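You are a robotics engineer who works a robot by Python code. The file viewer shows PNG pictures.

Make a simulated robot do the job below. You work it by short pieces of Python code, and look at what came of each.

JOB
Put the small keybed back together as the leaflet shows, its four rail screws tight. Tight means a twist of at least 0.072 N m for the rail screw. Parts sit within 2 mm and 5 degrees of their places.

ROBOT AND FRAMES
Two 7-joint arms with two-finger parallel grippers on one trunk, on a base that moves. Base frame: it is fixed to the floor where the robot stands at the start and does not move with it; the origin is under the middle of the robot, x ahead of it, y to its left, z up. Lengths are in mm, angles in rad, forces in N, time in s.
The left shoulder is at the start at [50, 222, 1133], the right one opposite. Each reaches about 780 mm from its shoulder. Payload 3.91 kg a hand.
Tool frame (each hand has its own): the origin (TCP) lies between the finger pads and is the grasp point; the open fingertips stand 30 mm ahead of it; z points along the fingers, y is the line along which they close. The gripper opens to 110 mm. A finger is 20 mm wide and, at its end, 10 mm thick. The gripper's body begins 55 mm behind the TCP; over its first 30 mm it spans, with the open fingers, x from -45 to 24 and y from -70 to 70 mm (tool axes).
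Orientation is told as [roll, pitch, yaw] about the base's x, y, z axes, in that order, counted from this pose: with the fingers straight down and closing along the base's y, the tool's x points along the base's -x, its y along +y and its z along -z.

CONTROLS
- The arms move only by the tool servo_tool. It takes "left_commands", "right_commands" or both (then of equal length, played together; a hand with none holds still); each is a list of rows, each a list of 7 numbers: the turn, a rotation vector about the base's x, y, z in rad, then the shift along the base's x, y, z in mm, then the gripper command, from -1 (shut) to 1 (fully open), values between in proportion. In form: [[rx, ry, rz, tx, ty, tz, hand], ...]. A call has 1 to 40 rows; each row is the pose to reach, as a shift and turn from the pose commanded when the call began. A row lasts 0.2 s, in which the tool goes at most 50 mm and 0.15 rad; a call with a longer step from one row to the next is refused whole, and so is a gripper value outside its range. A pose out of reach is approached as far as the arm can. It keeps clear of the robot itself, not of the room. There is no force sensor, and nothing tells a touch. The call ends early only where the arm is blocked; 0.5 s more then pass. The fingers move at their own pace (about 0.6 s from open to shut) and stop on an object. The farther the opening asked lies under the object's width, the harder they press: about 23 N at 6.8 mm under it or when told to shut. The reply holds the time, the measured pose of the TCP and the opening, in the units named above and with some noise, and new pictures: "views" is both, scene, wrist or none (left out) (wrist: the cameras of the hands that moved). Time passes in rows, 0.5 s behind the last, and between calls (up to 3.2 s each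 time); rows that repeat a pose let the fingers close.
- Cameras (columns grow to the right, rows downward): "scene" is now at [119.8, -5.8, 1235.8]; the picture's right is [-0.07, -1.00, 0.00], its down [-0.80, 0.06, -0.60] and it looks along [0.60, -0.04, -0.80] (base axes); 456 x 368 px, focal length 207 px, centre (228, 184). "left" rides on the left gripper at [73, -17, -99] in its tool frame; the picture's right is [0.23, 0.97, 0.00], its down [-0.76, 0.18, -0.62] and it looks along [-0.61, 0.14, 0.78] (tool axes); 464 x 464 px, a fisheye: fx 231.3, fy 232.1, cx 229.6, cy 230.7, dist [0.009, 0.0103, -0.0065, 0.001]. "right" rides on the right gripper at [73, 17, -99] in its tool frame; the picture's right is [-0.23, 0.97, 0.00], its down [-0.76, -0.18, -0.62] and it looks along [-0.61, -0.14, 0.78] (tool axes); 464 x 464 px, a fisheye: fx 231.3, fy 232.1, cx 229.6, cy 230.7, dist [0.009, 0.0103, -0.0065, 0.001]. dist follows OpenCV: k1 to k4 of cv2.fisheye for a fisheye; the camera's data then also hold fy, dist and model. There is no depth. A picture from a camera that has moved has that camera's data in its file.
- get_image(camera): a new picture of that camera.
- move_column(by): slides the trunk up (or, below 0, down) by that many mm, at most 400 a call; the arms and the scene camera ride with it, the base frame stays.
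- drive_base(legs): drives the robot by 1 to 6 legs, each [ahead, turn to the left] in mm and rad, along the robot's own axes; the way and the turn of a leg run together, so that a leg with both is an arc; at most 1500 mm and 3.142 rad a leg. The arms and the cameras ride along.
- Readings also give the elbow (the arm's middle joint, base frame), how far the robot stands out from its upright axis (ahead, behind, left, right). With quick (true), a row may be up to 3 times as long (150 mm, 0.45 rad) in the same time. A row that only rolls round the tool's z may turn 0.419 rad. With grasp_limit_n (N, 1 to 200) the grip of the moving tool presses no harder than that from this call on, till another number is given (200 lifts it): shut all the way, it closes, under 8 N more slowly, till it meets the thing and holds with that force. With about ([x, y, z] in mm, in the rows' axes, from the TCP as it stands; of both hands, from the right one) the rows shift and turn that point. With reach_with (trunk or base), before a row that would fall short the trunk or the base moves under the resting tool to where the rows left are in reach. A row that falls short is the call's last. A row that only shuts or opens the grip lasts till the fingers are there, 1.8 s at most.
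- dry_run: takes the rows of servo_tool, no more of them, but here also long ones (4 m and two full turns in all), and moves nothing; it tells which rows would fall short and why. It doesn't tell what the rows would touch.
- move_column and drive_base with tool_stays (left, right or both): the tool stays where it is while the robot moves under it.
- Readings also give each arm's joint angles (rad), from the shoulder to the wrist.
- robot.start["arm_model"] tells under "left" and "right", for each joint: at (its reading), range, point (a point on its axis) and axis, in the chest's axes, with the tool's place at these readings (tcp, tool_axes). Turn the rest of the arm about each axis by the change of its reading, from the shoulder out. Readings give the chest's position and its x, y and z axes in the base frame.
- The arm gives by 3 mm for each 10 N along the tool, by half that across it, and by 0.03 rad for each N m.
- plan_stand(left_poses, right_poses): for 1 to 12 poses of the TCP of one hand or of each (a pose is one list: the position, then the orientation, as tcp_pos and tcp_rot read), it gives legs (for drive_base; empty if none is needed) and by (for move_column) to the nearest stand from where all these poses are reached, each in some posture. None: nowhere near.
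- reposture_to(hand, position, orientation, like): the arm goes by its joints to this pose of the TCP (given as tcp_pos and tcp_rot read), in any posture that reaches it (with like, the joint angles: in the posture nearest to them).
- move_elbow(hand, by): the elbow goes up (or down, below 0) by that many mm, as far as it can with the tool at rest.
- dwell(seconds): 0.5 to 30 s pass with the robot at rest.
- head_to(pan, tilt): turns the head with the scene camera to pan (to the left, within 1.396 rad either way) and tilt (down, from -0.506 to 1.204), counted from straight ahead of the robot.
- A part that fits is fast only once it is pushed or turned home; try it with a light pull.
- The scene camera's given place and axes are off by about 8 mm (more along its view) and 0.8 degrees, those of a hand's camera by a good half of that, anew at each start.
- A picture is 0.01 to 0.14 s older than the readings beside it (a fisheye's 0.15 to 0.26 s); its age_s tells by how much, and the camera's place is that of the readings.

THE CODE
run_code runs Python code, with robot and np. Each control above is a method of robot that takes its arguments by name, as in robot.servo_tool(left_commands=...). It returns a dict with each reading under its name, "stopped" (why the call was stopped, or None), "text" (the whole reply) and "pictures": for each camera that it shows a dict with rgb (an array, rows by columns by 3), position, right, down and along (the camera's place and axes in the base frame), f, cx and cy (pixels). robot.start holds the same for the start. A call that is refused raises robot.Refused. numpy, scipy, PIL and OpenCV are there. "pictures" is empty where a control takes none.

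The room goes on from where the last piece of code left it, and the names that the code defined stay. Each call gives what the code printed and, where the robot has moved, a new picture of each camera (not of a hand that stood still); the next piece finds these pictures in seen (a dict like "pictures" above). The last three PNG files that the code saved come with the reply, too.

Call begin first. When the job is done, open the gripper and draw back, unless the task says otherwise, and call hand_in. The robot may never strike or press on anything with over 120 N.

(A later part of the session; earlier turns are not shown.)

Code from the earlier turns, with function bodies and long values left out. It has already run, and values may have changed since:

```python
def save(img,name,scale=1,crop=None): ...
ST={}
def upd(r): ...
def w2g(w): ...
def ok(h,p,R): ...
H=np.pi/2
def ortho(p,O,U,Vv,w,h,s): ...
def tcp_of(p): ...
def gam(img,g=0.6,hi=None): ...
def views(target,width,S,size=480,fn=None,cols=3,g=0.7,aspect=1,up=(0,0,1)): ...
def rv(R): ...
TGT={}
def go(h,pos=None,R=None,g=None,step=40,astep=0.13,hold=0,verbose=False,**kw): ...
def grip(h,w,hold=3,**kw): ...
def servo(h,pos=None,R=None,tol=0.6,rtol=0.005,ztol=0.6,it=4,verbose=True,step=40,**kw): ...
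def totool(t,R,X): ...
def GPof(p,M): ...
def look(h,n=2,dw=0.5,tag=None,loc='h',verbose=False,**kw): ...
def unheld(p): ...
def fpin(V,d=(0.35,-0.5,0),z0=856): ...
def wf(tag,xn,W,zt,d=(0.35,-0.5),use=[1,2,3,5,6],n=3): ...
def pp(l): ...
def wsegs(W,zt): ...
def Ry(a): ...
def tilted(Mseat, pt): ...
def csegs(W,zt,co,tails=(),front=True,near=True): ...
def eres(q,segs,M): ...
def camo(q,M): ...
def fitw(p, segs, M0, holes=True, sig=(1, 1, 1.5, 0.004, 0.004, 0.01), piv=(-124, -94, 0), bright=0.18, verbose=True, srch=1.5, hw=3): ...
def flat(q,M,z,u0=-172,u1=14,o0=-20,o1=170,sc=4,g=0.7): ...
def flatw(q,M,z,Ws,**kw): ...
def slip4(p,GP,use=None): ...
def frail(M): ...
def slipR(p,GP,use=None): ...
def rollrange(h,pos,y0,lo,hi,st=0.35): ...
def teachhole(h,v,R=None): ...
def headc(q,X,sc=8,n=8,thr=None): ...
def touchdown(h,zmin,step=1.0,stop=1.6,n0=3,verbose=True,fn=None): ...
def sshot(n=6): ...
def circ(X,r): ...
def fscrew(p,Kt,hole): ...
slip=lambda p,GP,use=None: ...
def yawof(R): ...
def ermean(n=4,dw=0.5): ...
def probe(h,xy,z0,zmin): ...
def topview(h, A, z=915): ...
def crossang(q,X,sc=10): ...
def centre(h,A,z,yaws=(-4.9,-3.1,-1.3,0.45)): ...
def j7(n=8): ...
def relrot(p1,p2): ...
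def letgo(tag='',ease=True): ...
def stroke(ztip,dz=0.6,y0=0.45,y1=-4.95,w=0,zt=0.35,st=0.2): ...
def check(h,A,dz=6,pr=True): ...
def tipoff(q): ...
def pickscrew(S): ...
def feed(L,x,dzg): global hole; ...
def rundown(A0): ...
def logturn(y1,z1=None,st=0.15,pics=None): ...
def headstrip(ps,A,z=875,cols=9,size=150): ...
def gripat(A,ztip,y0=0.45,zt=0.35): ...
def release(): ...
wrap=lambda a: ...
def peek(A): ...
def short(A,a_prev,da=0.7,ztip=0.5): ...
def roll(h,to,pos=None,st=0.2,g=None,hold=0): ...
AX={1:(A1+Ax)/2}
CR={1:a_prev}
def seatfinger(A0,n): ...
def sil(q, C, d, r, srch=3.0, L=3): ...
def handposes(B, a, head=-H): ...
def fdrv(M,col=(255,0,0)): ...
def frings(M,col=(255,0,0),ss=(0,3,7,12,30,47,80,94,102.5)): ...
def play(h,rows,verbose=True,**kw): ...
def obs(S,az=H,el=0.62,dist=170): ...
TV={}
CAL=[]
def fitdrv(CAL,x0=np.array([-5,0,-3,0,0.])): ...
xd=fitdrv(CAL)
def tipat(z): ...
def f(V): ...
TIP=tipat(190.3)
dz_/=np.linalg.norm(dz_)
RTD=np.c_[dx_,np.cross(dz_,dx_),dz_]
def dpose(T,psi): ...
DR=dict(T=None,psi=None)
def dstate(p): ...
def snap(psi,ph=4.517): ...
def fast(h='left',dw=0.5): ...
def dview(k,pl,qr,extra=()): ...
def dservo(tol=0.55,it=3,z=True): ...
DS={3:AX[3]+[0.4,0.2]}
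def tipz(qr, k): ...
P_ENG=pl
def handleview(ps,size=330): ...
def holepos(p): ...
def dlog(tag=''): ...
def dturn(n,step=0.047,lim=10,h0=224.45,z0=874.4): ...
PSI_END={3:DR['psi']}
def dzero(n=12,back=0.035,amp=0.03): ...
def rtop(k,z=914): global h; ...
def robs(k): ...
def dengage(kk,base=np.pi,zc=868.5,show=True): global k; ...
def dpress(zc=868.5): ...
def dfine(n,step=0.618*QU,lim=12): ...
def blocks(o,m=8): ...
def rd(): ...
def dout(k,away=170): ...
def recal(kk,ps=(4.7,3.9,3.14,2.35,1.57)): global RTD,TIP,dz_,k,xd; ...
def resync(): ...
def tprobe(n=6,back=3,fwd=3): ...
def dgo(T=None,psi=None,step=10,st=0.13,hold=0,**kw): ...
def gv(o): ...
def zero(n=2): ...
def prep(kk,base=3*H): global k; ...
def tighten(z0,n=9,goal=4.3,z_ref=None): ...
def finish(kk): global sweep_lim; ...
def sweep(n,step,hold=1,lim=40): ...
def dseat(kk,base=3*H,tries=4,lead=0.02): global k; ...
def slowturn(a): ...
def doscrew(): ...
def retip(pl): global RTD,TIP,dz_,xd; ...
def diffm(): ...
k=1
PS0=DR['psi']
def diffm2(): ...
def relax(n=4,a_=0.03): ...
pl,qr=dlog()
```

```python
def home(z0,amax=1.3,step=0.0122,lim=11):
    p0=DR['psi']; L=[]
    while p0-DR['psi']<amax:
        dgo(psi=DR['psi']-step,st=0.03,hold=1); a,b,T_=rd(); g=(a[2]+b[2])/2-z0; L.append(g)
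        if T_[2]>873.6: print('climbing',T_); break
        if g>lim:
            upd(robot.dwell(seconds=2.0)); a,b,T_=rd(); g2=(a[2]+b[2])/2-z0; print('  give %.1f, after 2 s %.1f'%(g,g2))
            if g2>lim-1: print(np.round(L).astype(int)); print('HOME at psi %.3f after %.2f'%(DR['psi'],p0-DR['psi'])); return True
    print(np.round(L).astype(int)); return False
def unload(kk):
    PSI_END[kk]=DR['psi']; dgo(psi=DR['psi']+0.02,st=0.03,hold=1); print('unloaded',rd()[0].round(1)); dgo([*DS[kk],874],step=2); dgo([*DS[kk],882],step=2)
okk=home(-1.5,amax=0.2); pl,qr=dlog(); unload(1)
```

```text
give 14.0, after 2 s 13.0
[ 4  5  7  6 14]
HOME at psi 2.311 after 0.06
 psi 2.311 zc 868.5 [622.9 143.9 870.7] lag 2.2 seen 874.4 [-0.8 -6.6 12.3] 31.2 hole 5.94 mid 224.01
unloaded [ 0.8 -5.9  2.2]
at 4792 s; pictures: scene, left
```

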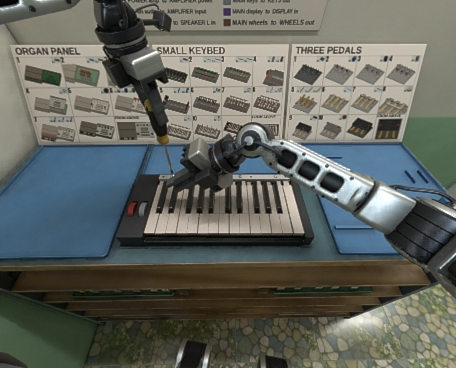

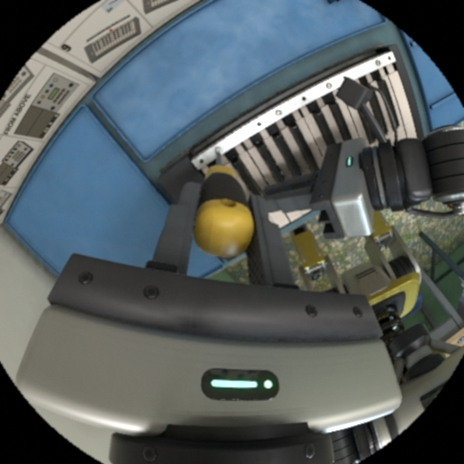

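```python
def drive_home(kk,base,amax=1.3):
    global k,PS0
    dgo([*DR['T'][:2],max(DR['T'][2],915)],step=8)
    robs(kk); k=kk; DS[kk]=AX[kk]+[0.2,0.2]
    dgo(psi=base+CR[kk]); dgo([*DS[kk],915],step=35); resync(); dgo([*DS[kk],886],step=8); dservo(); z=zero(1)
    pl,qr=dseat(kk,base=base,lead=0.0); dgo([*DS[k],868],step=1); pl,qr=dlog(); im=dview(k,pl,qr); PS0=DR['psi']
    if np.linalg.norm(dstate(pl)[0][:2]-DS[k])>1.5: retip(pl)
    r=home(z[0],amax); pl,qr=dlog(); save(np.vstack([im,dview(k,pl,qr)]),'a.png')
    if r: unload(kk)
    return r,z
okk,z=drive_home(2,np.pi)
```

```text
tip [620.99  48.75 886.3 ] err [-1.36  0.37  0.3 ] [-1.3  4.8  5.2]
psi 2.721->2.786 give 2.78 / 3.02 [-1  4  7  2  5 -1  3  4  1  3  6 -1  4] tilt [-0.9  5.4] tip [621.1  48.9 886.2] w 31.20
psi 2.780->2.716 give 5.36 / 6.04 [8 6 2 7 3 9 8 2 8 5 2 7 3] tilt [-0.6  6.6] tip [621.5  48.8 886.2] w 31.20
FREE cw 5.70 ccw 2.90
  tip [622.67  48.7  885.66] err [ 0.32  0.32 -0.34] [-1.   6.6  3.9]
  tip [622.2   47.9  878.17] err [-0.15 -0.47  0.17] [-1.5  5.7  3.8]
try 0 psi 2.716 zc 872.0 [622.4  47.5 872.6] lag 0.6 seen 876.0 [1.5 3.5 3.6] 31.2 hole 5.80 mid 224.02
 psi 2.716 zc 868.0 [623.3  48.1 870.5] lag 2.5 seen 874.5 [ 0.4 -1.8  5. ] 31.2 hole 5.66 mid 224.02
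[ 2 -2  3 -2  2 -4  1  0 -2  4 -2  4  0  3  1  7 -1  4  2  1  2  3 -1  3  3  1  1  0  0  3  2  4  3  2  3  3  2  4  2 -3  3 -1  1  0  0  2  6  5  4  2  4  2  1
 -1  2  2  2  0  3  2  2  2 -1  7  3  5  0  3  5  3  2  2  4  1  6  6  5  7  4  4  2  3  5  5  1  5  4  7  6  7  0  3  5  4  5  6  5  1  0  2  6  8  7  8  5  7
  5]
 psi 1.411 zc 868.0 [622.   47.8 871. ] lag 3.0 seen 874.0 [ 1.5 -1.7 10.2] 31.2 hole 4.97 mid 223.85
at 4891 s; pictures: scene, right, left, a.png
```

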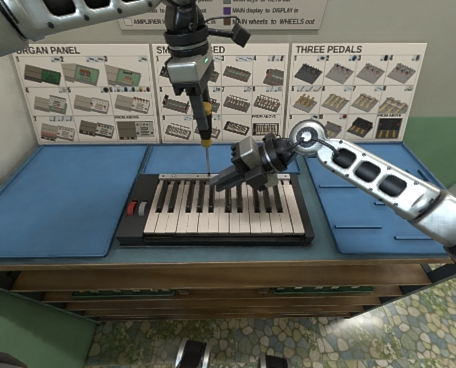

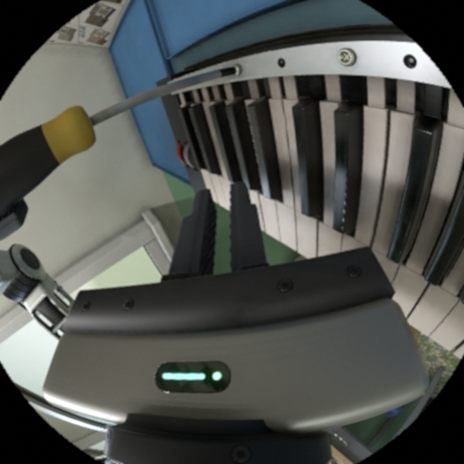

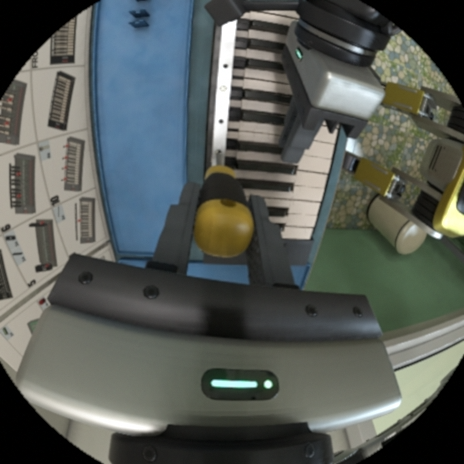

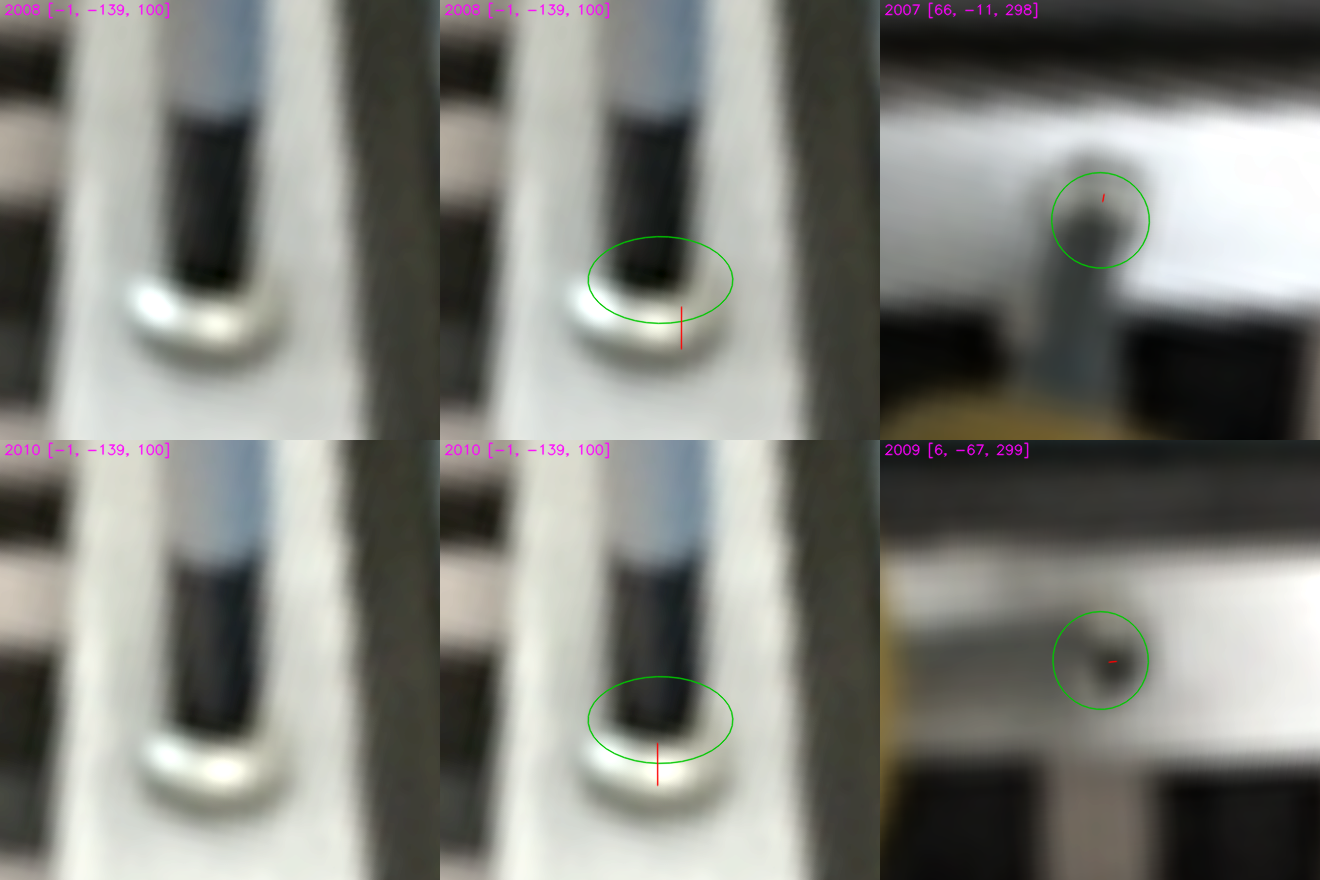

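```python
print(ST["left joints allow a turn about the tool's z of"])
okk=home(z[0]+0.5,amax=1.2); pl,qr=dlog(); save(dview(k,pl,qr),'a.png')
if okk: unload(2)
```

```text
[2.269, -4.014]
  give 11.3, after 2 s 11.1
[ 3  5  5  8  8  7  4  6  2  5  3  6  7  7  5  6  4  5 10  5  5  5  8  7  7  9 11  1  5  5  8 10  5  6  4  7  3  4  5  7 11]
HOME at psi 0.910 after 0.50
 psi 0.910 zc 868.0 [621.1  47.5 870.8] lag 2.8 seen 874.0 [ 1.2 -0.2 17.3] 31.2 hole 5.37 mid 224.00
unloaded [ 2.9 -1.9  2.4]
at 4919 s; pictures: scene, left, a.png
```

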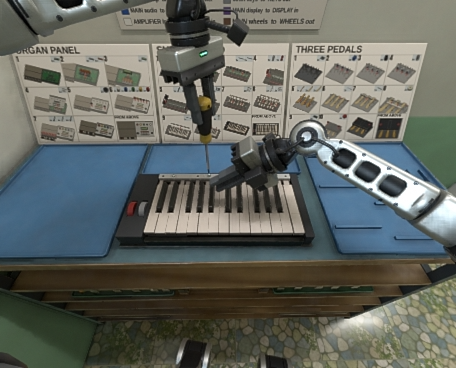

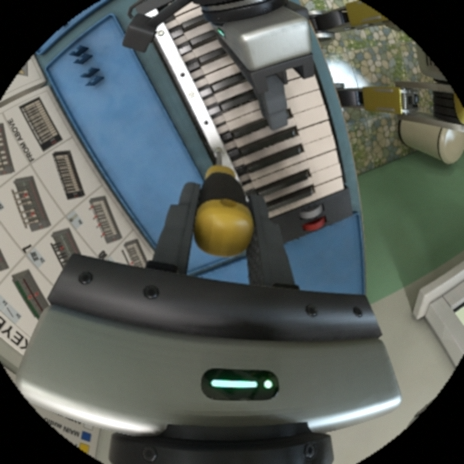

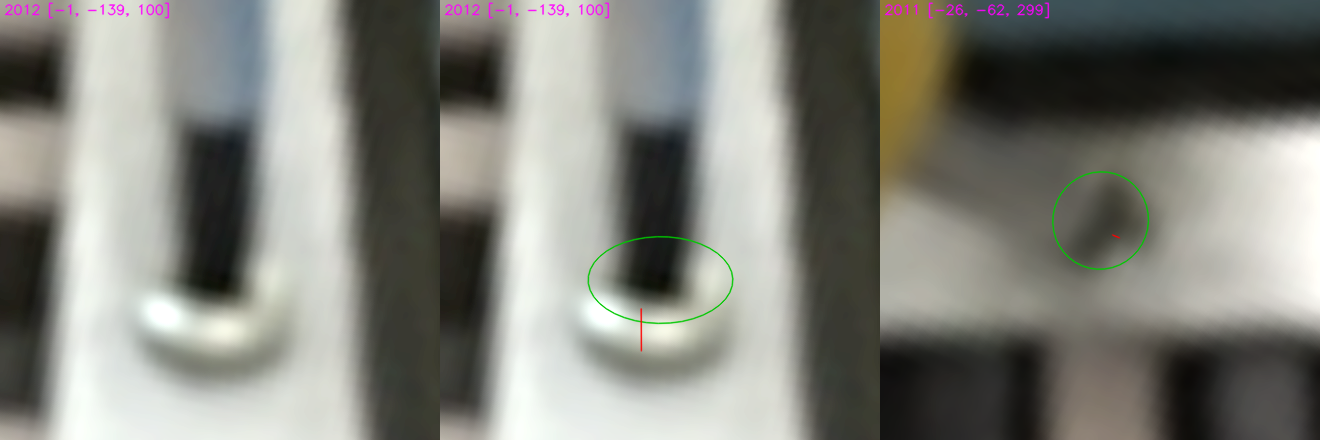

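```python
def wrap(a): return (a+H/2)%H-H/2
def redo(kk,base,amax=1.0,lim=15):
    global k,PS0
    k=kk; CR[kk]=wrap(PSI_END[kk]+0.12)
    dgo([*DS[kk],886],step=4); dgo(psi=base+CR[kk]-0.03); resync(); dservo(); z=zero(1)
    pl,qr=dseat(kk,base=base,lead=0.03); dgo([*DS[k],868],step=1); pl,qr=dlog(); im=dview(k,pl,qr); PS0=DR['psi']
    if np.linalg.norm(dstate(pl)[0][:2]-DS[k])>1.5: retip(pl)
    r=home(z[0],amax,lim=lim); pl,qr=dlog(); save(np.vstack([im,dview(k,pl,qr)]),'a.png')
    if r: unload(kk)
    return r,z
okk,z=redo(2,np.pi)
```

```text
tip [622.93  48.29 886.15] err [ 0.58 -0.09  0.15] [ 4.6 -5.2  0.7]
psi 2.577->2.641 give -0.49 / 0.28 [-5 -1  2 -3 -1  3 -2  1 -4  1  3 -2  2] tilt [ 5.  -3.3] tip [622.3  48.6 885.6] w 31.20
psi 2.636->2.571 give 2.47 / 2.46 [ 7  3  0  5  2 -2  3  0  6  3  0  5 -1] tilt [ 5.5 -3.2] tip [622.1  48.4 885.7] w 31.20
FREE cw 2.46 ccw -0.11
  tip [622.37  48.65 886.07] err [0.02 0.28 0.07] [ 5.2 -3.3 -0.2]
  tip [622.21  48.73 877.6 ] err [-0.14  0.36 -0.4 ] [ 5.2 -2.9  0.1]
try 0 psi 2.571 zc 872.0 [622.9  48.  872.2] lag 0.2 seen 875.5 [ 5.9 -4.7  0.1] 31.2 hole 5.94 mid 223.97
 psi 2.571 zc 868.0 [623.1  47.9 870.9] lag 2.9 seen 874.1 [ 3.7 -5.4  0.9] 31.2 hole 5.80 mid 223.95
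  give 18.3, after 2 s 14.3
[ 3 -3  4  0  9  6 11 18]
HOME at psi 2.474 after 0.10
 psi 2.474 zc 868.0 [623.3  47.6 871.1] lag 3.1 seen 874.4 [ 3.6 -6.8 16.7] 31.2 hole 5.81 mid 224.01
unloaded [-0.7 -3.9  3.5]
at 4958 s; pictures: scene, left, a.png
```

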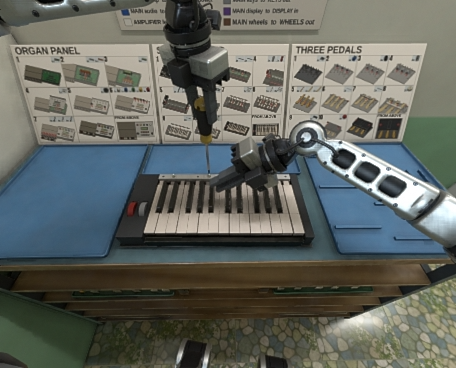

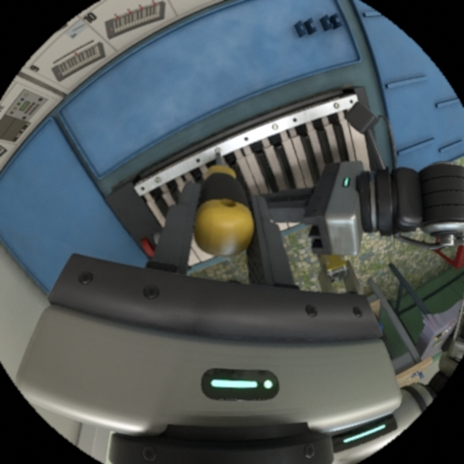

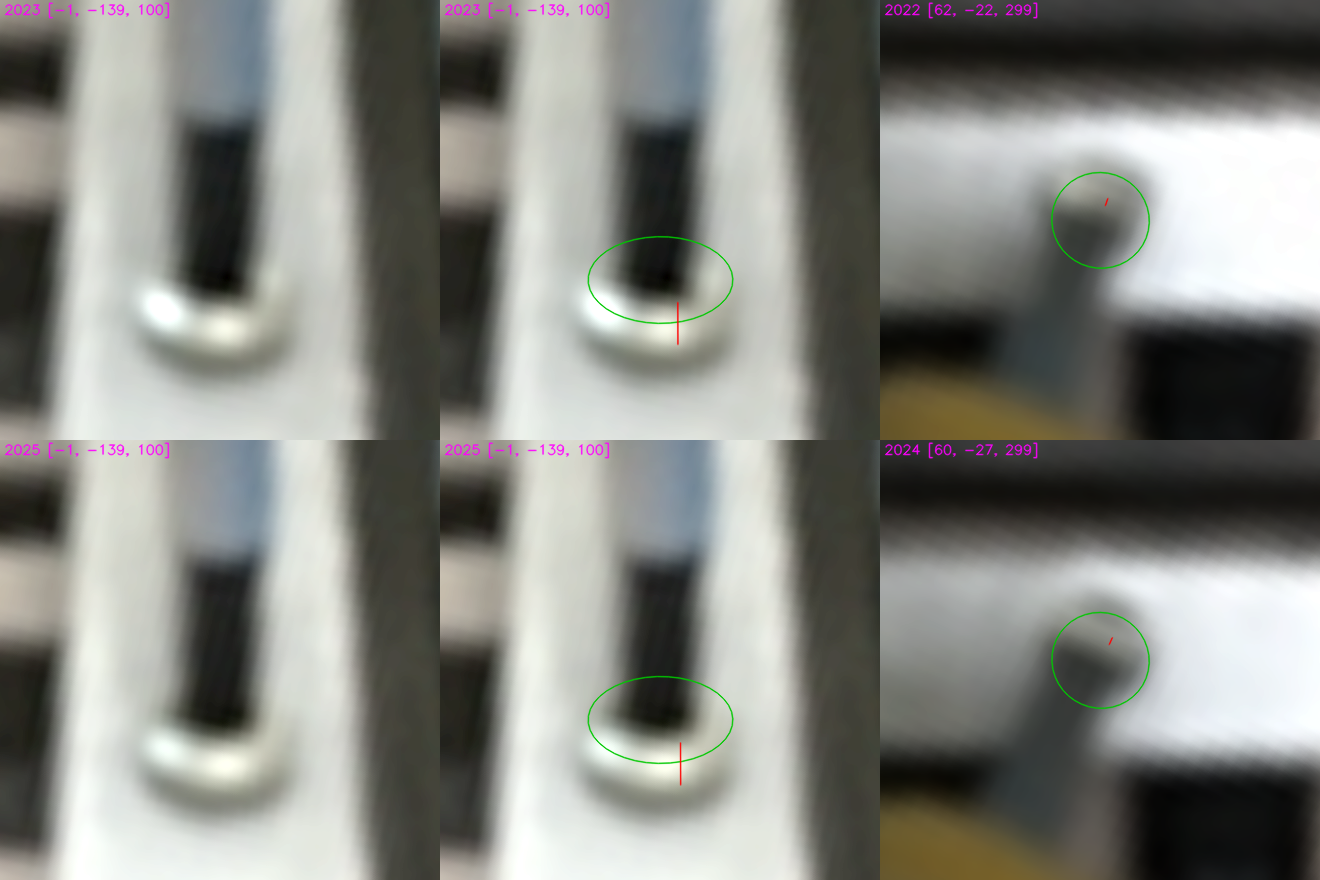

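```python
CR[2]=wrap(PSI_END[2]+0.12)
_home=home
def home(z0,amax=1.3,step=0.0122,lim=14): return _home(z0,amax,step,lim)
AX[3]=np.array([622.0,-35.3])
okk,z=drive_home(3,np.pi,amax=1.3)
```

```text
tip [622.26 -34.86 885.36] err [ 0.06  0.24 -0.64] [ 2.8 -2.8  5.4]
psi 3.780->3.845 give 3.14 / 2.39 [ 1  5 -1  2  7  2  4  6  2  5 -1  2  5] tilt [ 2.8 -1.9] tip [622.  -35.  885.1] w 31.20
psi 3.839->3.775 give 4.92 / 4.76 [4 9 6 1 6 4 9 6 0 7 4 1 6] tilt [ 3.  -1.9] tip [621.4 -35.5 884.6] w 31.20
FREE cw 4.84 ccw 2.77
  tip [621.87 -35.33 885.81] err [-0.33 -0.23 -0.19] [ 2.9 -3.   5.8]
  tip [623.49 -35.25 878.11] err [ 1.29 -0.15  0.11] [ 3.5 -1.5  5.8]
try 0 psi 3.775 zc 872.0 [622.9 -35.  872.7] lag 0.7 seen 875.6 [ 4.  -1.3  5.8] 31.2 hole 5.56 mid 223.86
 psi 3.775 zc 868.0 [623.2 -34.3 871.7] lag 3.7 seen 874.3 [ 5.1 -3.9  7.4] 31.2 hole 5.48 mid 223.87
[ 6  1 -1 -2  2  2  3  3  3  0  5  3 10  8  7  9  8  9 10  7  6  7  7  9  8  4  4  4  4  3  6  3  5  4  7  9  4  4  6  7  4  7  8  9  9  5  2  5  5  6  6  7  8
  9  5  7  6  9 11  6  6 10 12  8 12  7  9  7  7  7  9  3  6  5  6  4  6  8  5  8  7  7  6  9 12  5 10  8 12  7  9  8 10  6 10  4  8  8  2  8 10  5  6  6 13 11
  7]
 psi 2.469 zc 868.0 [623.2 -37.6 870.9] lag 2.9 seen 873.3 [-0.9 -4.8  0.8] 31.2 hole 6.06 mid 224.02
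at 5061 s; pictures: scene, right, left, a.png
```

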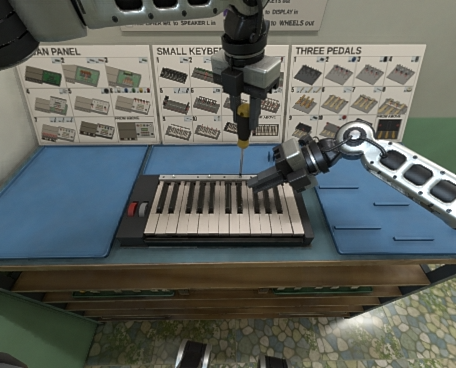

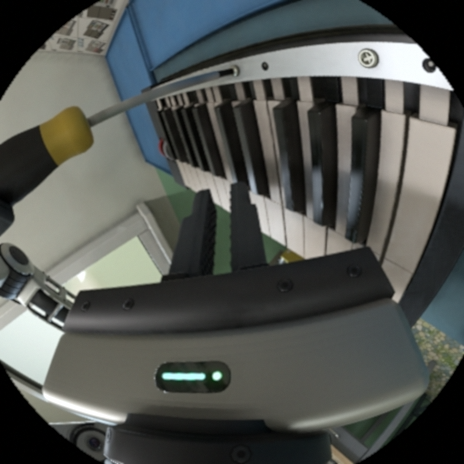

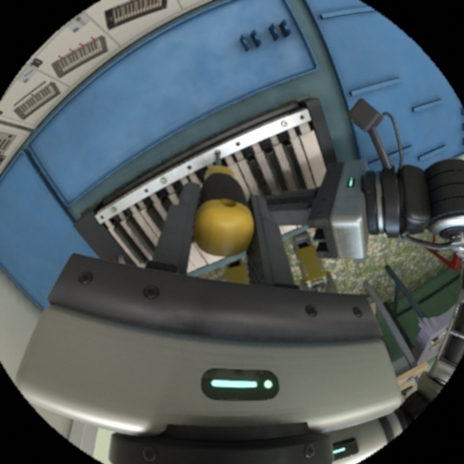

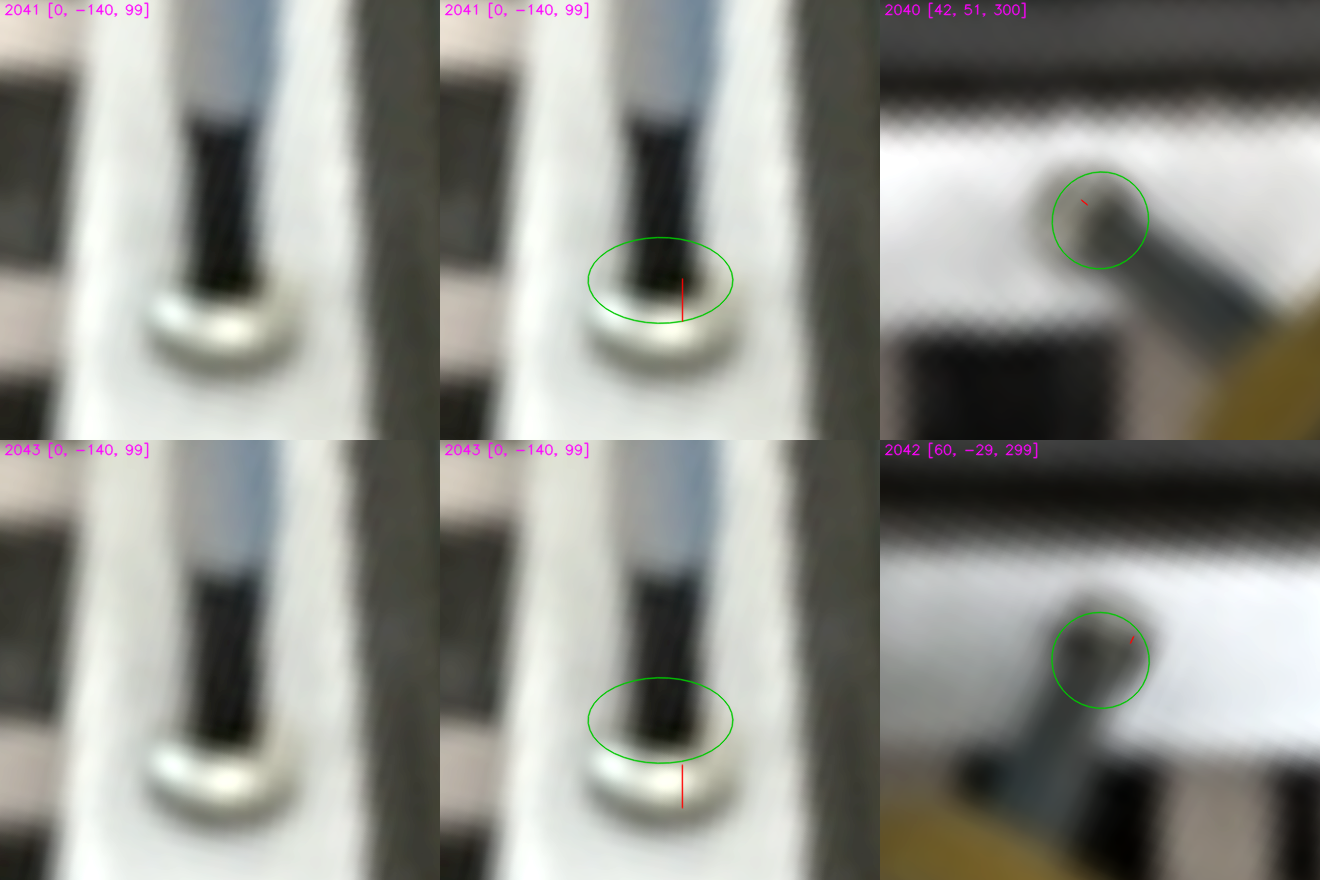

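```python
print(rd(),ST['left_joint angles']); retip(pl); print(TIP); pl,qr=dlog()
okk=home(z[0],amax=0.15); pl,qr=dlog(); save(dview(k,pl,qr),'a.png')
if okk: unload(3)
```

```text
(array([ 0.02, -4.54,  0.82]), array([-0.73, -5.14,  2.39]), array([623.22, -37.36, 870.9 ])) [1.829, 0.314, -1.691, 1.379, -1.381, 1.468, 0.538]
tip shift [ 65.27 -50.41]
Traceback (most recent call last):
  File "code268", line 5, in retip
    TIP=tipat(190.3); dz_=tipat(190)-tipat(0); dz_/=np.linalg.norm(dz_); dx_=np.cross([0,1,0],dz_); dx_/=np.linalg.norm(dx_); RTD=np.c_[dx_,np.cross(dz_,dx_),dz_]; dgo(hold=1)
                                                                                                                                                                    ~~~^^^^^^^^
  File "code259", line 2, in dgo
    def dgo(T=None,psi=None,step=10,st=0.13,hold=0,**kw): return _dgo(T,psi,step,min(st,0.14),hold,**kw)
                                                                 ~~~~^^^^^^^^^^^^^^^^^^^^^^^^^^^^^^^^^^^
  File "code241", line 10, in dgo
    r=play('left',rows+[rows[-1]]*hold,False,**kw); DR['T']=T; DR['psi']=psi; TGT['left']=(P_,R_)
  File "code232", line 5, in play
    r=upd(robot.servo_tool(**{h+'_commands':enc(h,ch)},**kw))
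          ~~~~~~~~~~~~~~~~^^^^^^^^^^^^^^^^^^^^^^^^^^^^^^^^^^
Refused: row 1 steps farther than a row can; nothing moved
at 5061 s; pictures: scene
```

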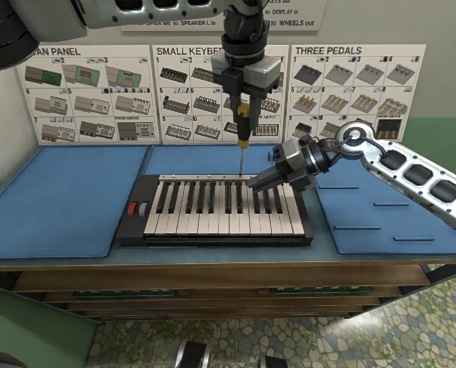

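```python
def settip():
    global TIP,dz_,RTD
    TIP=tipat(190.3); dz_=tipat(190)-tipat(0); dz_/=np.linalg.norm(dz_); dx_=np.cross([0,1,0],dz_); dx_/=np.linalg.norm(dx_); RTD=np.c_[dx_,np.cross(dz_,dx_),dz_]
dd=np.array([65.27,-50.41]); xd=xd.copy(); xd[:2]-=dd*(180-12)/(190-12); xd[2:4]-=dd*(100-12)/(190-12); settip(); print(TIP)
P_,R_=dpose(DR['T'],DR['psi']); print(P_-TGT['left'][0],rv(R_@TGT['left'][1].T)*1000)
def retip(pl=None):
    global xd
    pl=look('left',n=1,dw=0.5); t,R=tcp_of(pl); X=totool(t,R,[*DS[k],871.5]); dd=X[:2]-TIP[:2]; print('tip shift',dd.round(2))
    assert np.linalg.norm(dd)<4.5
    xd=xd.copy(); xd[:2]+=dd*(180-12)/(190-12); xd[2:4]+=dd*(100-12)/(190-12); settip(); dgo(hold=1)
assert np.abs(P_-TGT['left'][0]).max()<0.1
retip(); pl,qr=dlog()
okk=home(z[0],amax=0.15); pl,qr=dlog(); save(dview(k,pl,qr),'a.png')
if okk: unload(3)
```

```text
[-22.16  -1.74 190.3 ]
[-0. -0.  0.] [ 0.01 -0.02  0.  ]
tip shift [-2.29 -1.36]
 psi 2.469 zc 868.0 [623.7 -37.4 870.9] lag 2.9 seen 873.3 [ 2.1 -2.4  3.8] 31.5 hole 5.43 mid 224.76
[ 1  3  3  4  9  4 10 14  9  5  7  3  8]
 psi 2.311 zc 868.0 [623.6 -37.4 870.2] lag 2.2 seen 873.3 [ 3.1 -6.8  7.2] 31.4 hole 5.94 mid 224.45
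at 5071 s; pictures: scene, left, a.png
```

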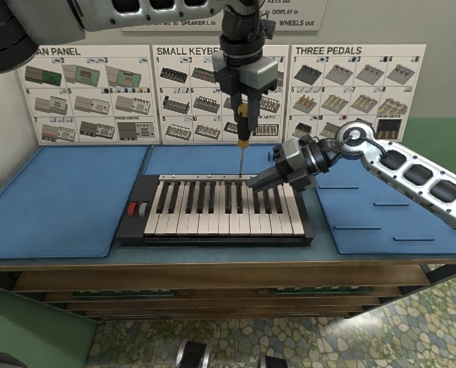

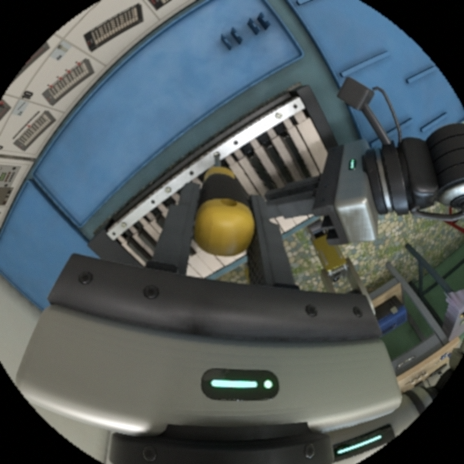

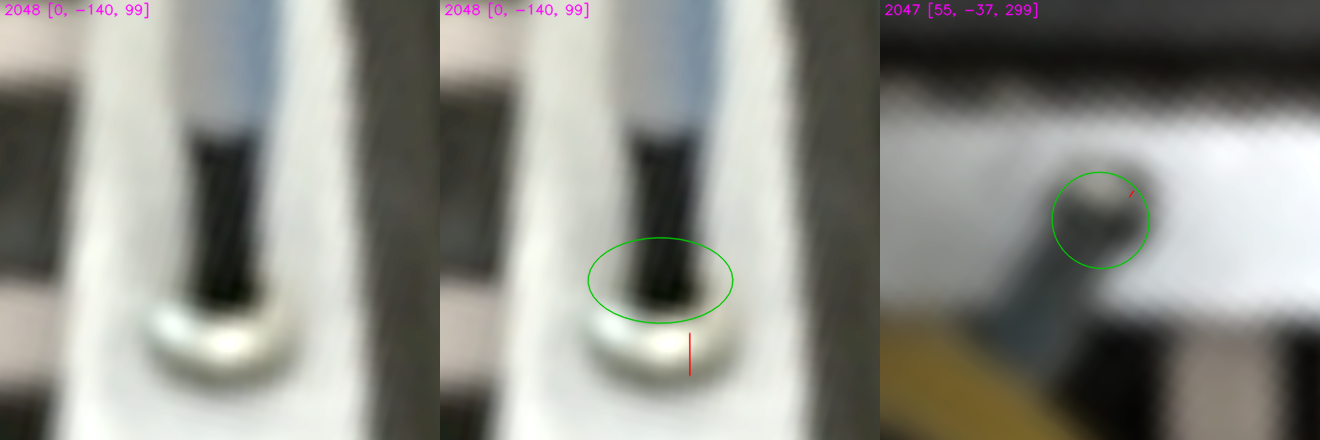

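```python
PSI_END[3]=DR['psi']; dgo([*DS[3],874],step=2); dgo([*DS[3],886],step=2); resync()
C=recal(3,ps=(4.7,3.14,1.57,0.8)); pl=look('left',n=4)
dout(3); q,c=rtop(3); TV[3].append(q); print('driver ended at',wrap(PSI_END[3])); CR[3]=c[1]; AX[3]=c[0]
h='right'
for kk in(2,4):
    qq=topview('right',AX[kk],914); cc=crossang(qq,[*AX[kk],876]); cc=crossang(qq,[*cc[0],876]); print('screw',kk,cc,CR[kk],AX[kk]); TV[kk].append(qq); AX[kk]=cc[0]; CR[kk]=cc[1]; go('right',TGT['right'][0]+[0,0,12])
h='left'
save(np.vstack([np.hstack([gam(ortho(TV[kk][-1],[AX[kk][0]+8,AX[kk][1]+8,876],[0,-1,0],[-1,0,0],16,16,20),1.0) for kk in(2,3,4)]),handleview([CAL[0][1],P_ENG,pl],320)]),'a.png')
```

```text
[-21.96  -2.78 -14.28  -1.4   -0.01] 0.29 24
[-20.43  -2.86 -14.78  -1.44   0.04] 0.34 24
[-20.1   -2.97 -14.53  -1.43   0.01] 0.25 24
TIP [-20.82  -3.17 190.3 ] dir [-70. -19. 997.]
screw 3 axis [622.1 -35.5] cross -0.697 q 18.8 before 0.633
driver ended at 0.7399309994063987
screw 2 (array([621.85,  48.47]), np.float64(-0.5072072127912632), np.float64(17.814574292256143)) -0.5480180329580229 [622.15  48.17]
screw 4 (array([ 622.1, -131.9]), np.float64(0.3536104756542953), np.float64(19.583194346372125)) 0.3378700482926688 [ 621.7 -131.1]
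at 5109 s; pictures: scene, right, left, a.png
```

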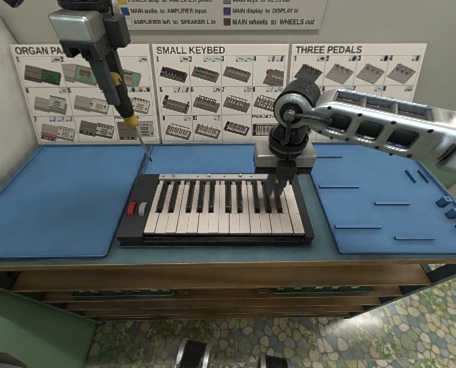

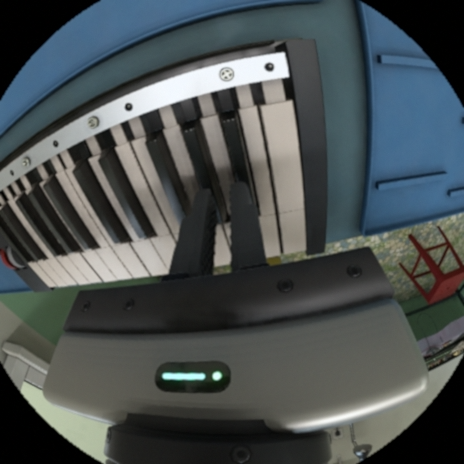

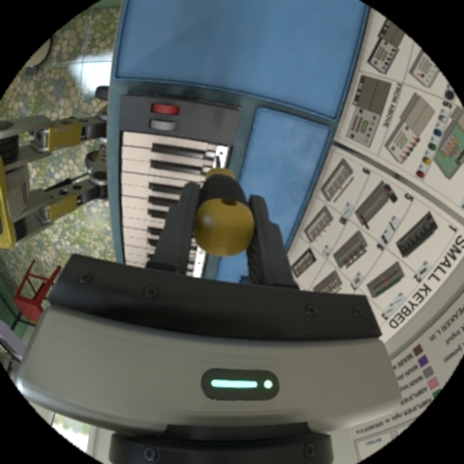

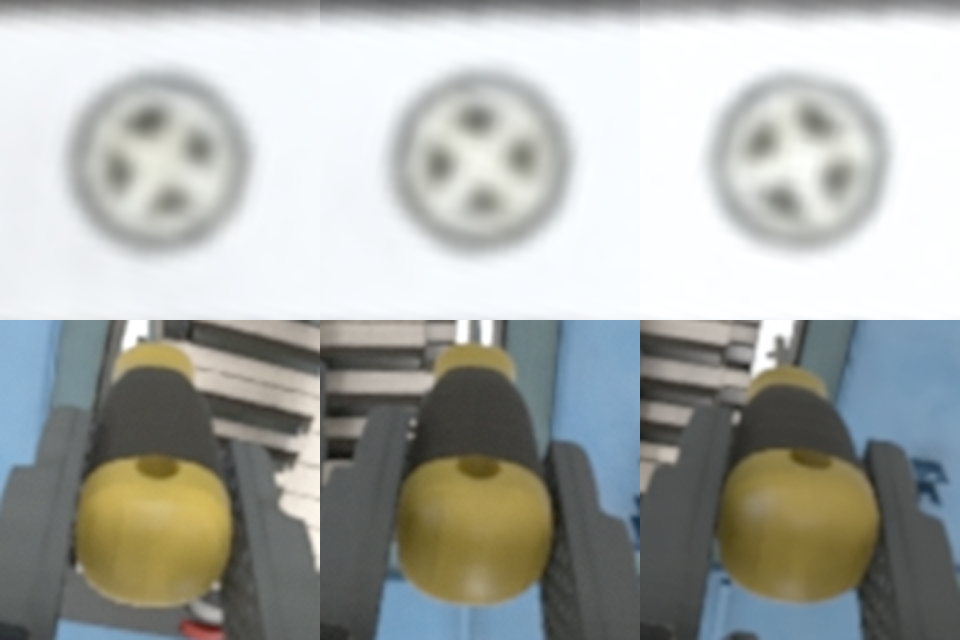

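```python
xd=fitdrv(C,np.array([-25.,-3,-13.3,-1.4,0])); xd=fitdrv(C,xd); settip(); print(TIP,dz_*1000)
ims=[]
for yy,pl_,qr_ in C:
    t,R=tcp_of(pl_); Md=(R@np.c_[dz_,RTD[:,1],-RTD[:,0]],t+R@(TIP-dz_*204.5)); ims.append(views(t+R@(TIP-dz_*60),70,[qr_],size=300,cols=1,fn=fdrv(Md),aspect=0.45))
save(np.hstack(ims),'a.png'); print(TIP-dz_*204.5)
```

```text
[-26.81  -2.8  -14.1   -1.41   0.08] 0.1 24
[-26.88  -2.86 -14.11  -1.42   0.08] 0.08 24
[-26.86  -2.9  -14.12  -1.4    0.07] 0.09 24
[-26.84  -2.87 -14.14  -1.42   0.07] 0.08 24
[-26.89  -2.88 -14.12  -1.41   0.07] 0.08 24
[-26.85  -2.87 -14.11  -1.43   0.07] 0.08 24
[-28.5   -3.06 190.3 ] [-157.27  -17.83  987.39]
[  3.67   0.59 -11.62]
at 5109 s; pictures: a.png
```

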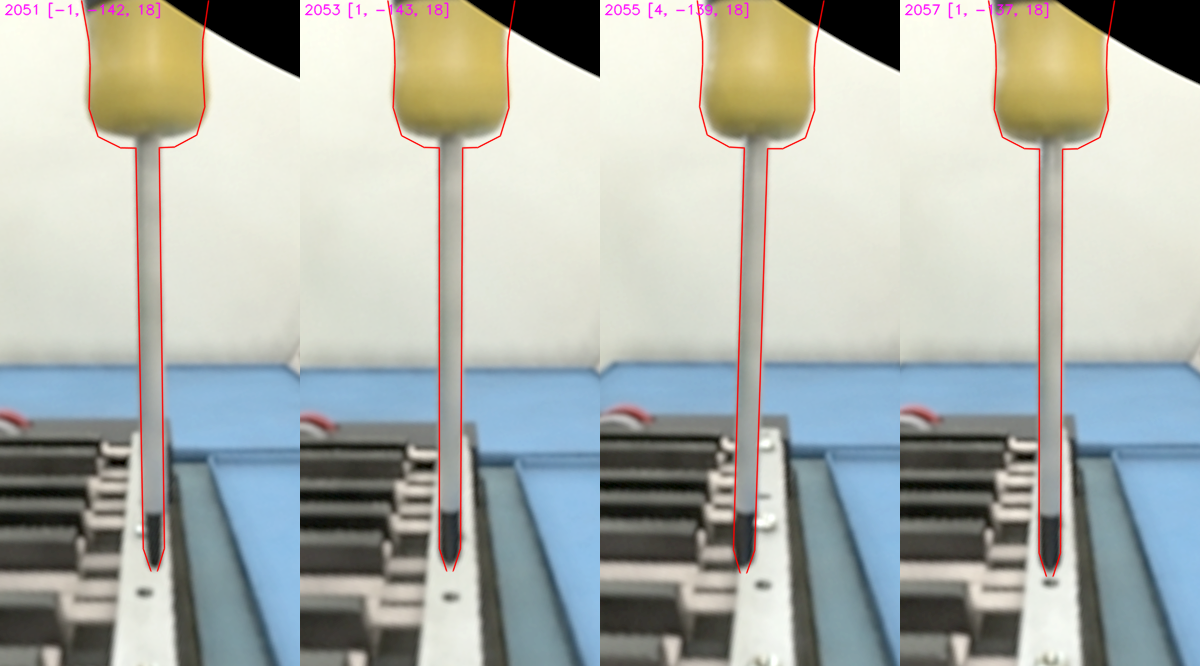

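```python
TIPZ=188.5
def settip():
    global TIP,dz_,RTD
    TIP=tipat(TIPZ); dz_=tipat(190)-tipat(0); dz_/=np.linalg.norm(dz_); dx_=np.cross([0,1,0],dz_); dx_/=np.linalg.norm(dx_); RTD=np.c_[dx_,np.cross(dz_,dx_),dz_]
settip()
def drvM(pl):
    # driver frame: x butt->tip, z to the hanging hole (the left tool's +x side)
    t,R=tcp_of(pl); d=R@dz_; zz=R@RTD[:,0]; return np.c_[d,np.cross(zz,d),zz],t+R@(TIP-dz_*204.5)
def rgrip(Md,s=86,depth=12,tilt=0.0):
    Rg=np.array([[np.cos(tilt),0,np.sin(tilt)],[0,-1,0],[np.sin(tilt),0,-np.cos(tilt)]]); R=Md[0]@Rg
    return Md[1]+Md[0][:,0]*s-R[:,2]*depth,R
TH=np.array([560.,10,905]); Md0=(np.array([[0,-1.,0],[0,0,-1],[-1,0,0]]).T*1.0,TH+[0,0,204.5])
d=np.array([0,0,-1.]); zz=np.array([0,-1.,0]); Md0=(np.c_[d,np.cross(zz,d),zz],TH+[0,0,204.5])
Pg,Rg=rgrip(Md0,tilt=0.23); print(Pg,Rg.round(2),np.linalg.det(Rg))
h='right'; go('right',[540,-170,990],[0,0,-np.pi]); Po,Ro=obs([620,-100,875]); go('right',[550,-170,1020],Ro,g=w2g(44))
for dd_ in(-120,-60,0): print(ok('right',Pg+Rg[:,2]*dd_,Rg))
go('right',Pg-Rg[:,2]*130,Rg); print(ST['right_joint angles'],ST['right_elbow']); h='left'
dgo([*DR['T'][:2],935]); dgo(psi=H); dgo([TH[0],TH[1]+40,935],step=30); dgo(TH,step=10)
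```

```text
[ 560.     -1.68 1026.24] [[ 0.   -1.    0.  ]
 [-0.23  0.    0.97]
 [-0.97  0.   -0.23]] 1.0
(True, 'every row is in reach')
(True, 'every row is in reach')
(True, 'every row is in reach')
[1.129, 0.759, -1.154, 1.545, -0.628, 1.059, 1.808] [303.7, -450.3, 1082.6]
at 5124 s; pictures: scene, right, left
```

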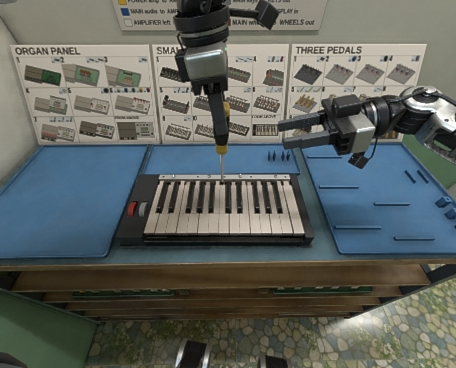

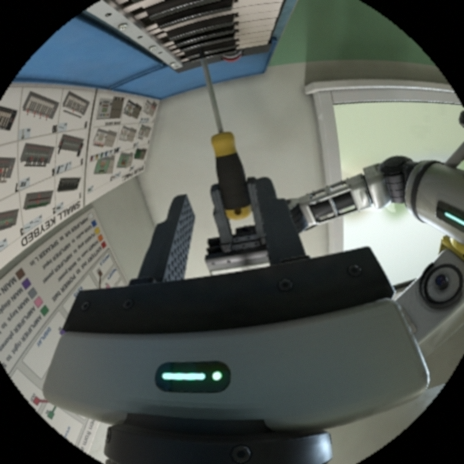

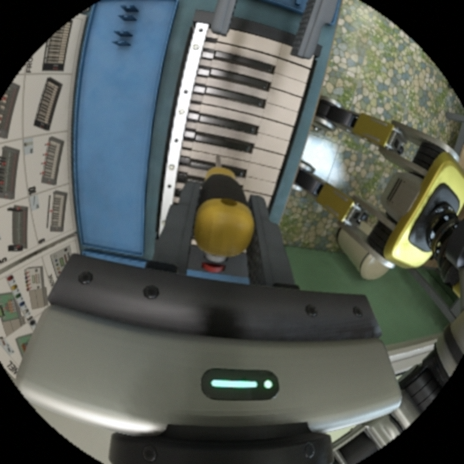

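```python
pl=look('left',n=3,dw=0.6); Md=drvM(pl); print(Md[0].round(3),Md[1])
Pg,Rg=rgrip(Md,tilt=0.23); h='right'; go('right',Pg-Rg[:,2]*50,Rg,step=15); servo('right',tol=0.7,it=3); qr=look('right',n=4); pl=look('left',n=3); Md=drvM(pl)
for s,r in((86,12.4),(95,12.7),(120,2.6),(160,2.6),(185,2.6)): print(s,sil(qr,Md[1]+Md[0][:,0]*s,Md[0][:,0],r,srch=2.4))
save(np.hstack([views(Md[1]+Md[0][:,0]*110,130,[qr],size=500,cols=1,fn=fdrv(Md),aspect=0.6,g=0.6),views(Md[1]+Md[0][:,0]*85,150,[pl],size=500,cols=1,aspect=0.6,g=0.6)]),'a.png')
```

```text
[[ 0.    1.   -0.  ]
 [ 0.01 -0.   -1.  ]
 [-1.    0.   -0.01]] [ 559.87   10.18 1111.15]
  servo right 3 at [ 559.86  -50.84 1038.99] e [-0.19 -1.08  0.05] [ 1.5  4.1 -0.2] n 0
86 (np.float64(0.1999999999999451), np.float64(12.099999999999955), array([ 0.99, -0.12,  0.  ]))
95 (np.float64(0.14999999999994618), np.float64(12.749999999999954), array([ 0.99, -0.12,  0.  ]))
120 (np.float64(-0.050000000000017586), np.float64(2.84999999999999), array([ 0.99, -0.12,  0.  ]))
160 (np.float64(-0.10000000000001741), np.float64(2.8999999999999897), array([ 0.99, -0.12,  0.  ]))
185 (np.float64(0.7999999999999794), np.float64(1.8999999999999932), array([ 0.99, -0.12,  0.  ]))
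at 5131 s; pictures: scene, right, a.png
```

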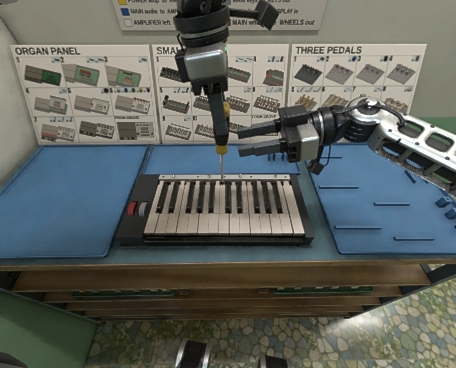

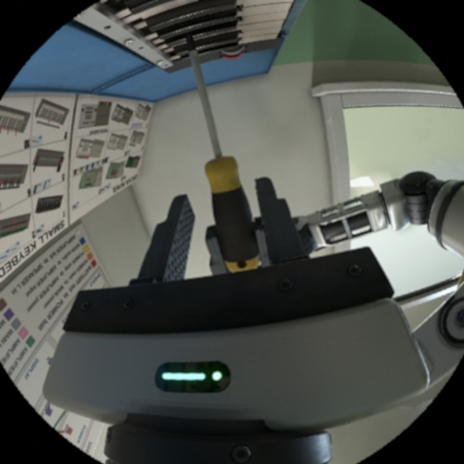

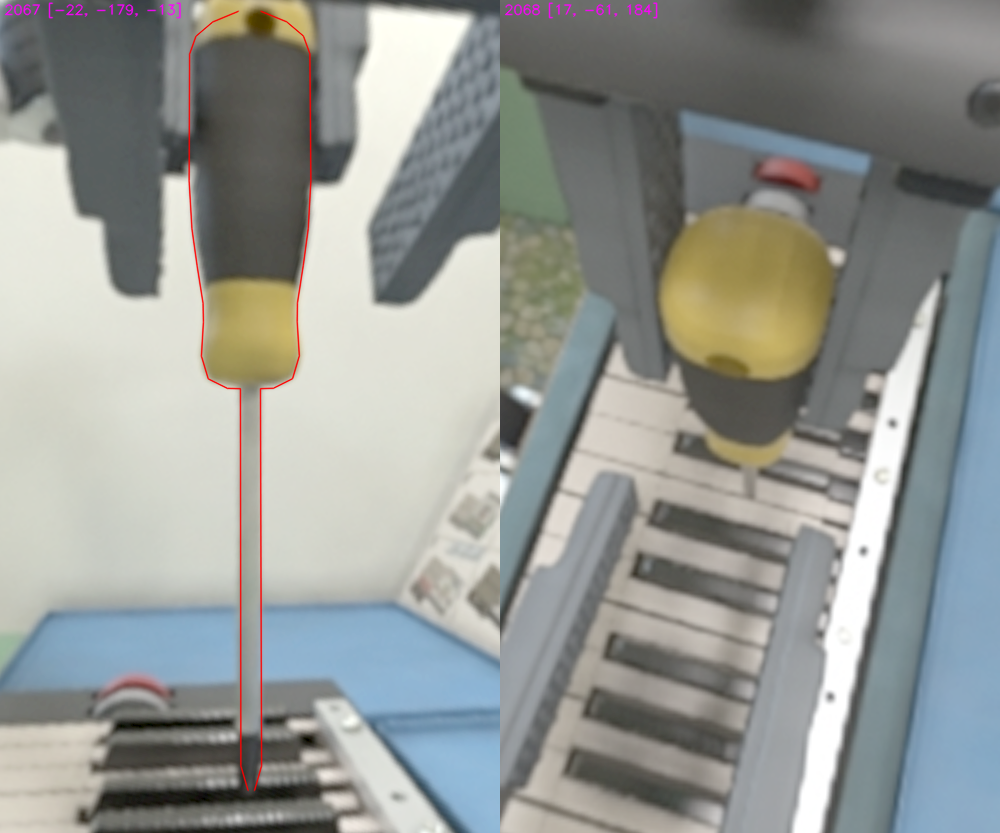

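```python
Pg,Rg=rgrip(Md,tilt=0.23); go('right',Pg,Rg,step=6); servo('right',tol=0.6,it=3)
grip('right',29,hold=3); grip('right',22,hold=3); grip('right',0,hold=4)
qr=look('right',n=4); pl=look('left',n=3); Md=drvM(pl); GV=GPof(qr,Md); print(GV, ST['left_width'])
for s,r in((120,2.6),(160,2.6)): print(s,sil(qr,Md[1]+Md[0][:,0]*s,Md[0][:,0],r,srch=2.4))
save(np.hstack([views(Md[1]+Md[0][:,0]*130,110,[qr],size=500,cols=1,fn=fdrv(Md),aspect=0.7,g=0.6),views(Md[1]+Md[0][:,0]*65,110,[pl],size=500,cols=1,aspect=0.7,g=0.6)]),'a.png')
```

```text
servo right 3 at [ 560.26   -0.85 1027.6 ] e [ 0.16  0.12 -0.25] [ 1.5 -5.6 -0.3] n 0
  grip right asked 29 reads 29.2
  grip right asked 22 reads 25.9
  grip right asked 0 reads 25.1
(array([83.39, -0.41, 12.32]), array([[ 0.97, -0.  ,  0.23],
       [-0.  , -1.  , -0.  ],
       [ 0.23, -0.  , -0.97]])) 31.1
120 (np.float64(-0.7000000000000153), np.float64(2.8999999999999897), array([ 0.99, -0.17,  0.  ]))
160 (np.float64(-0.5500000000000158), np.float64(2.84999999999999), array([ 0.99, -0.17,  0.  ]))
at 5141 s; pictures: scene, right, a.png
```

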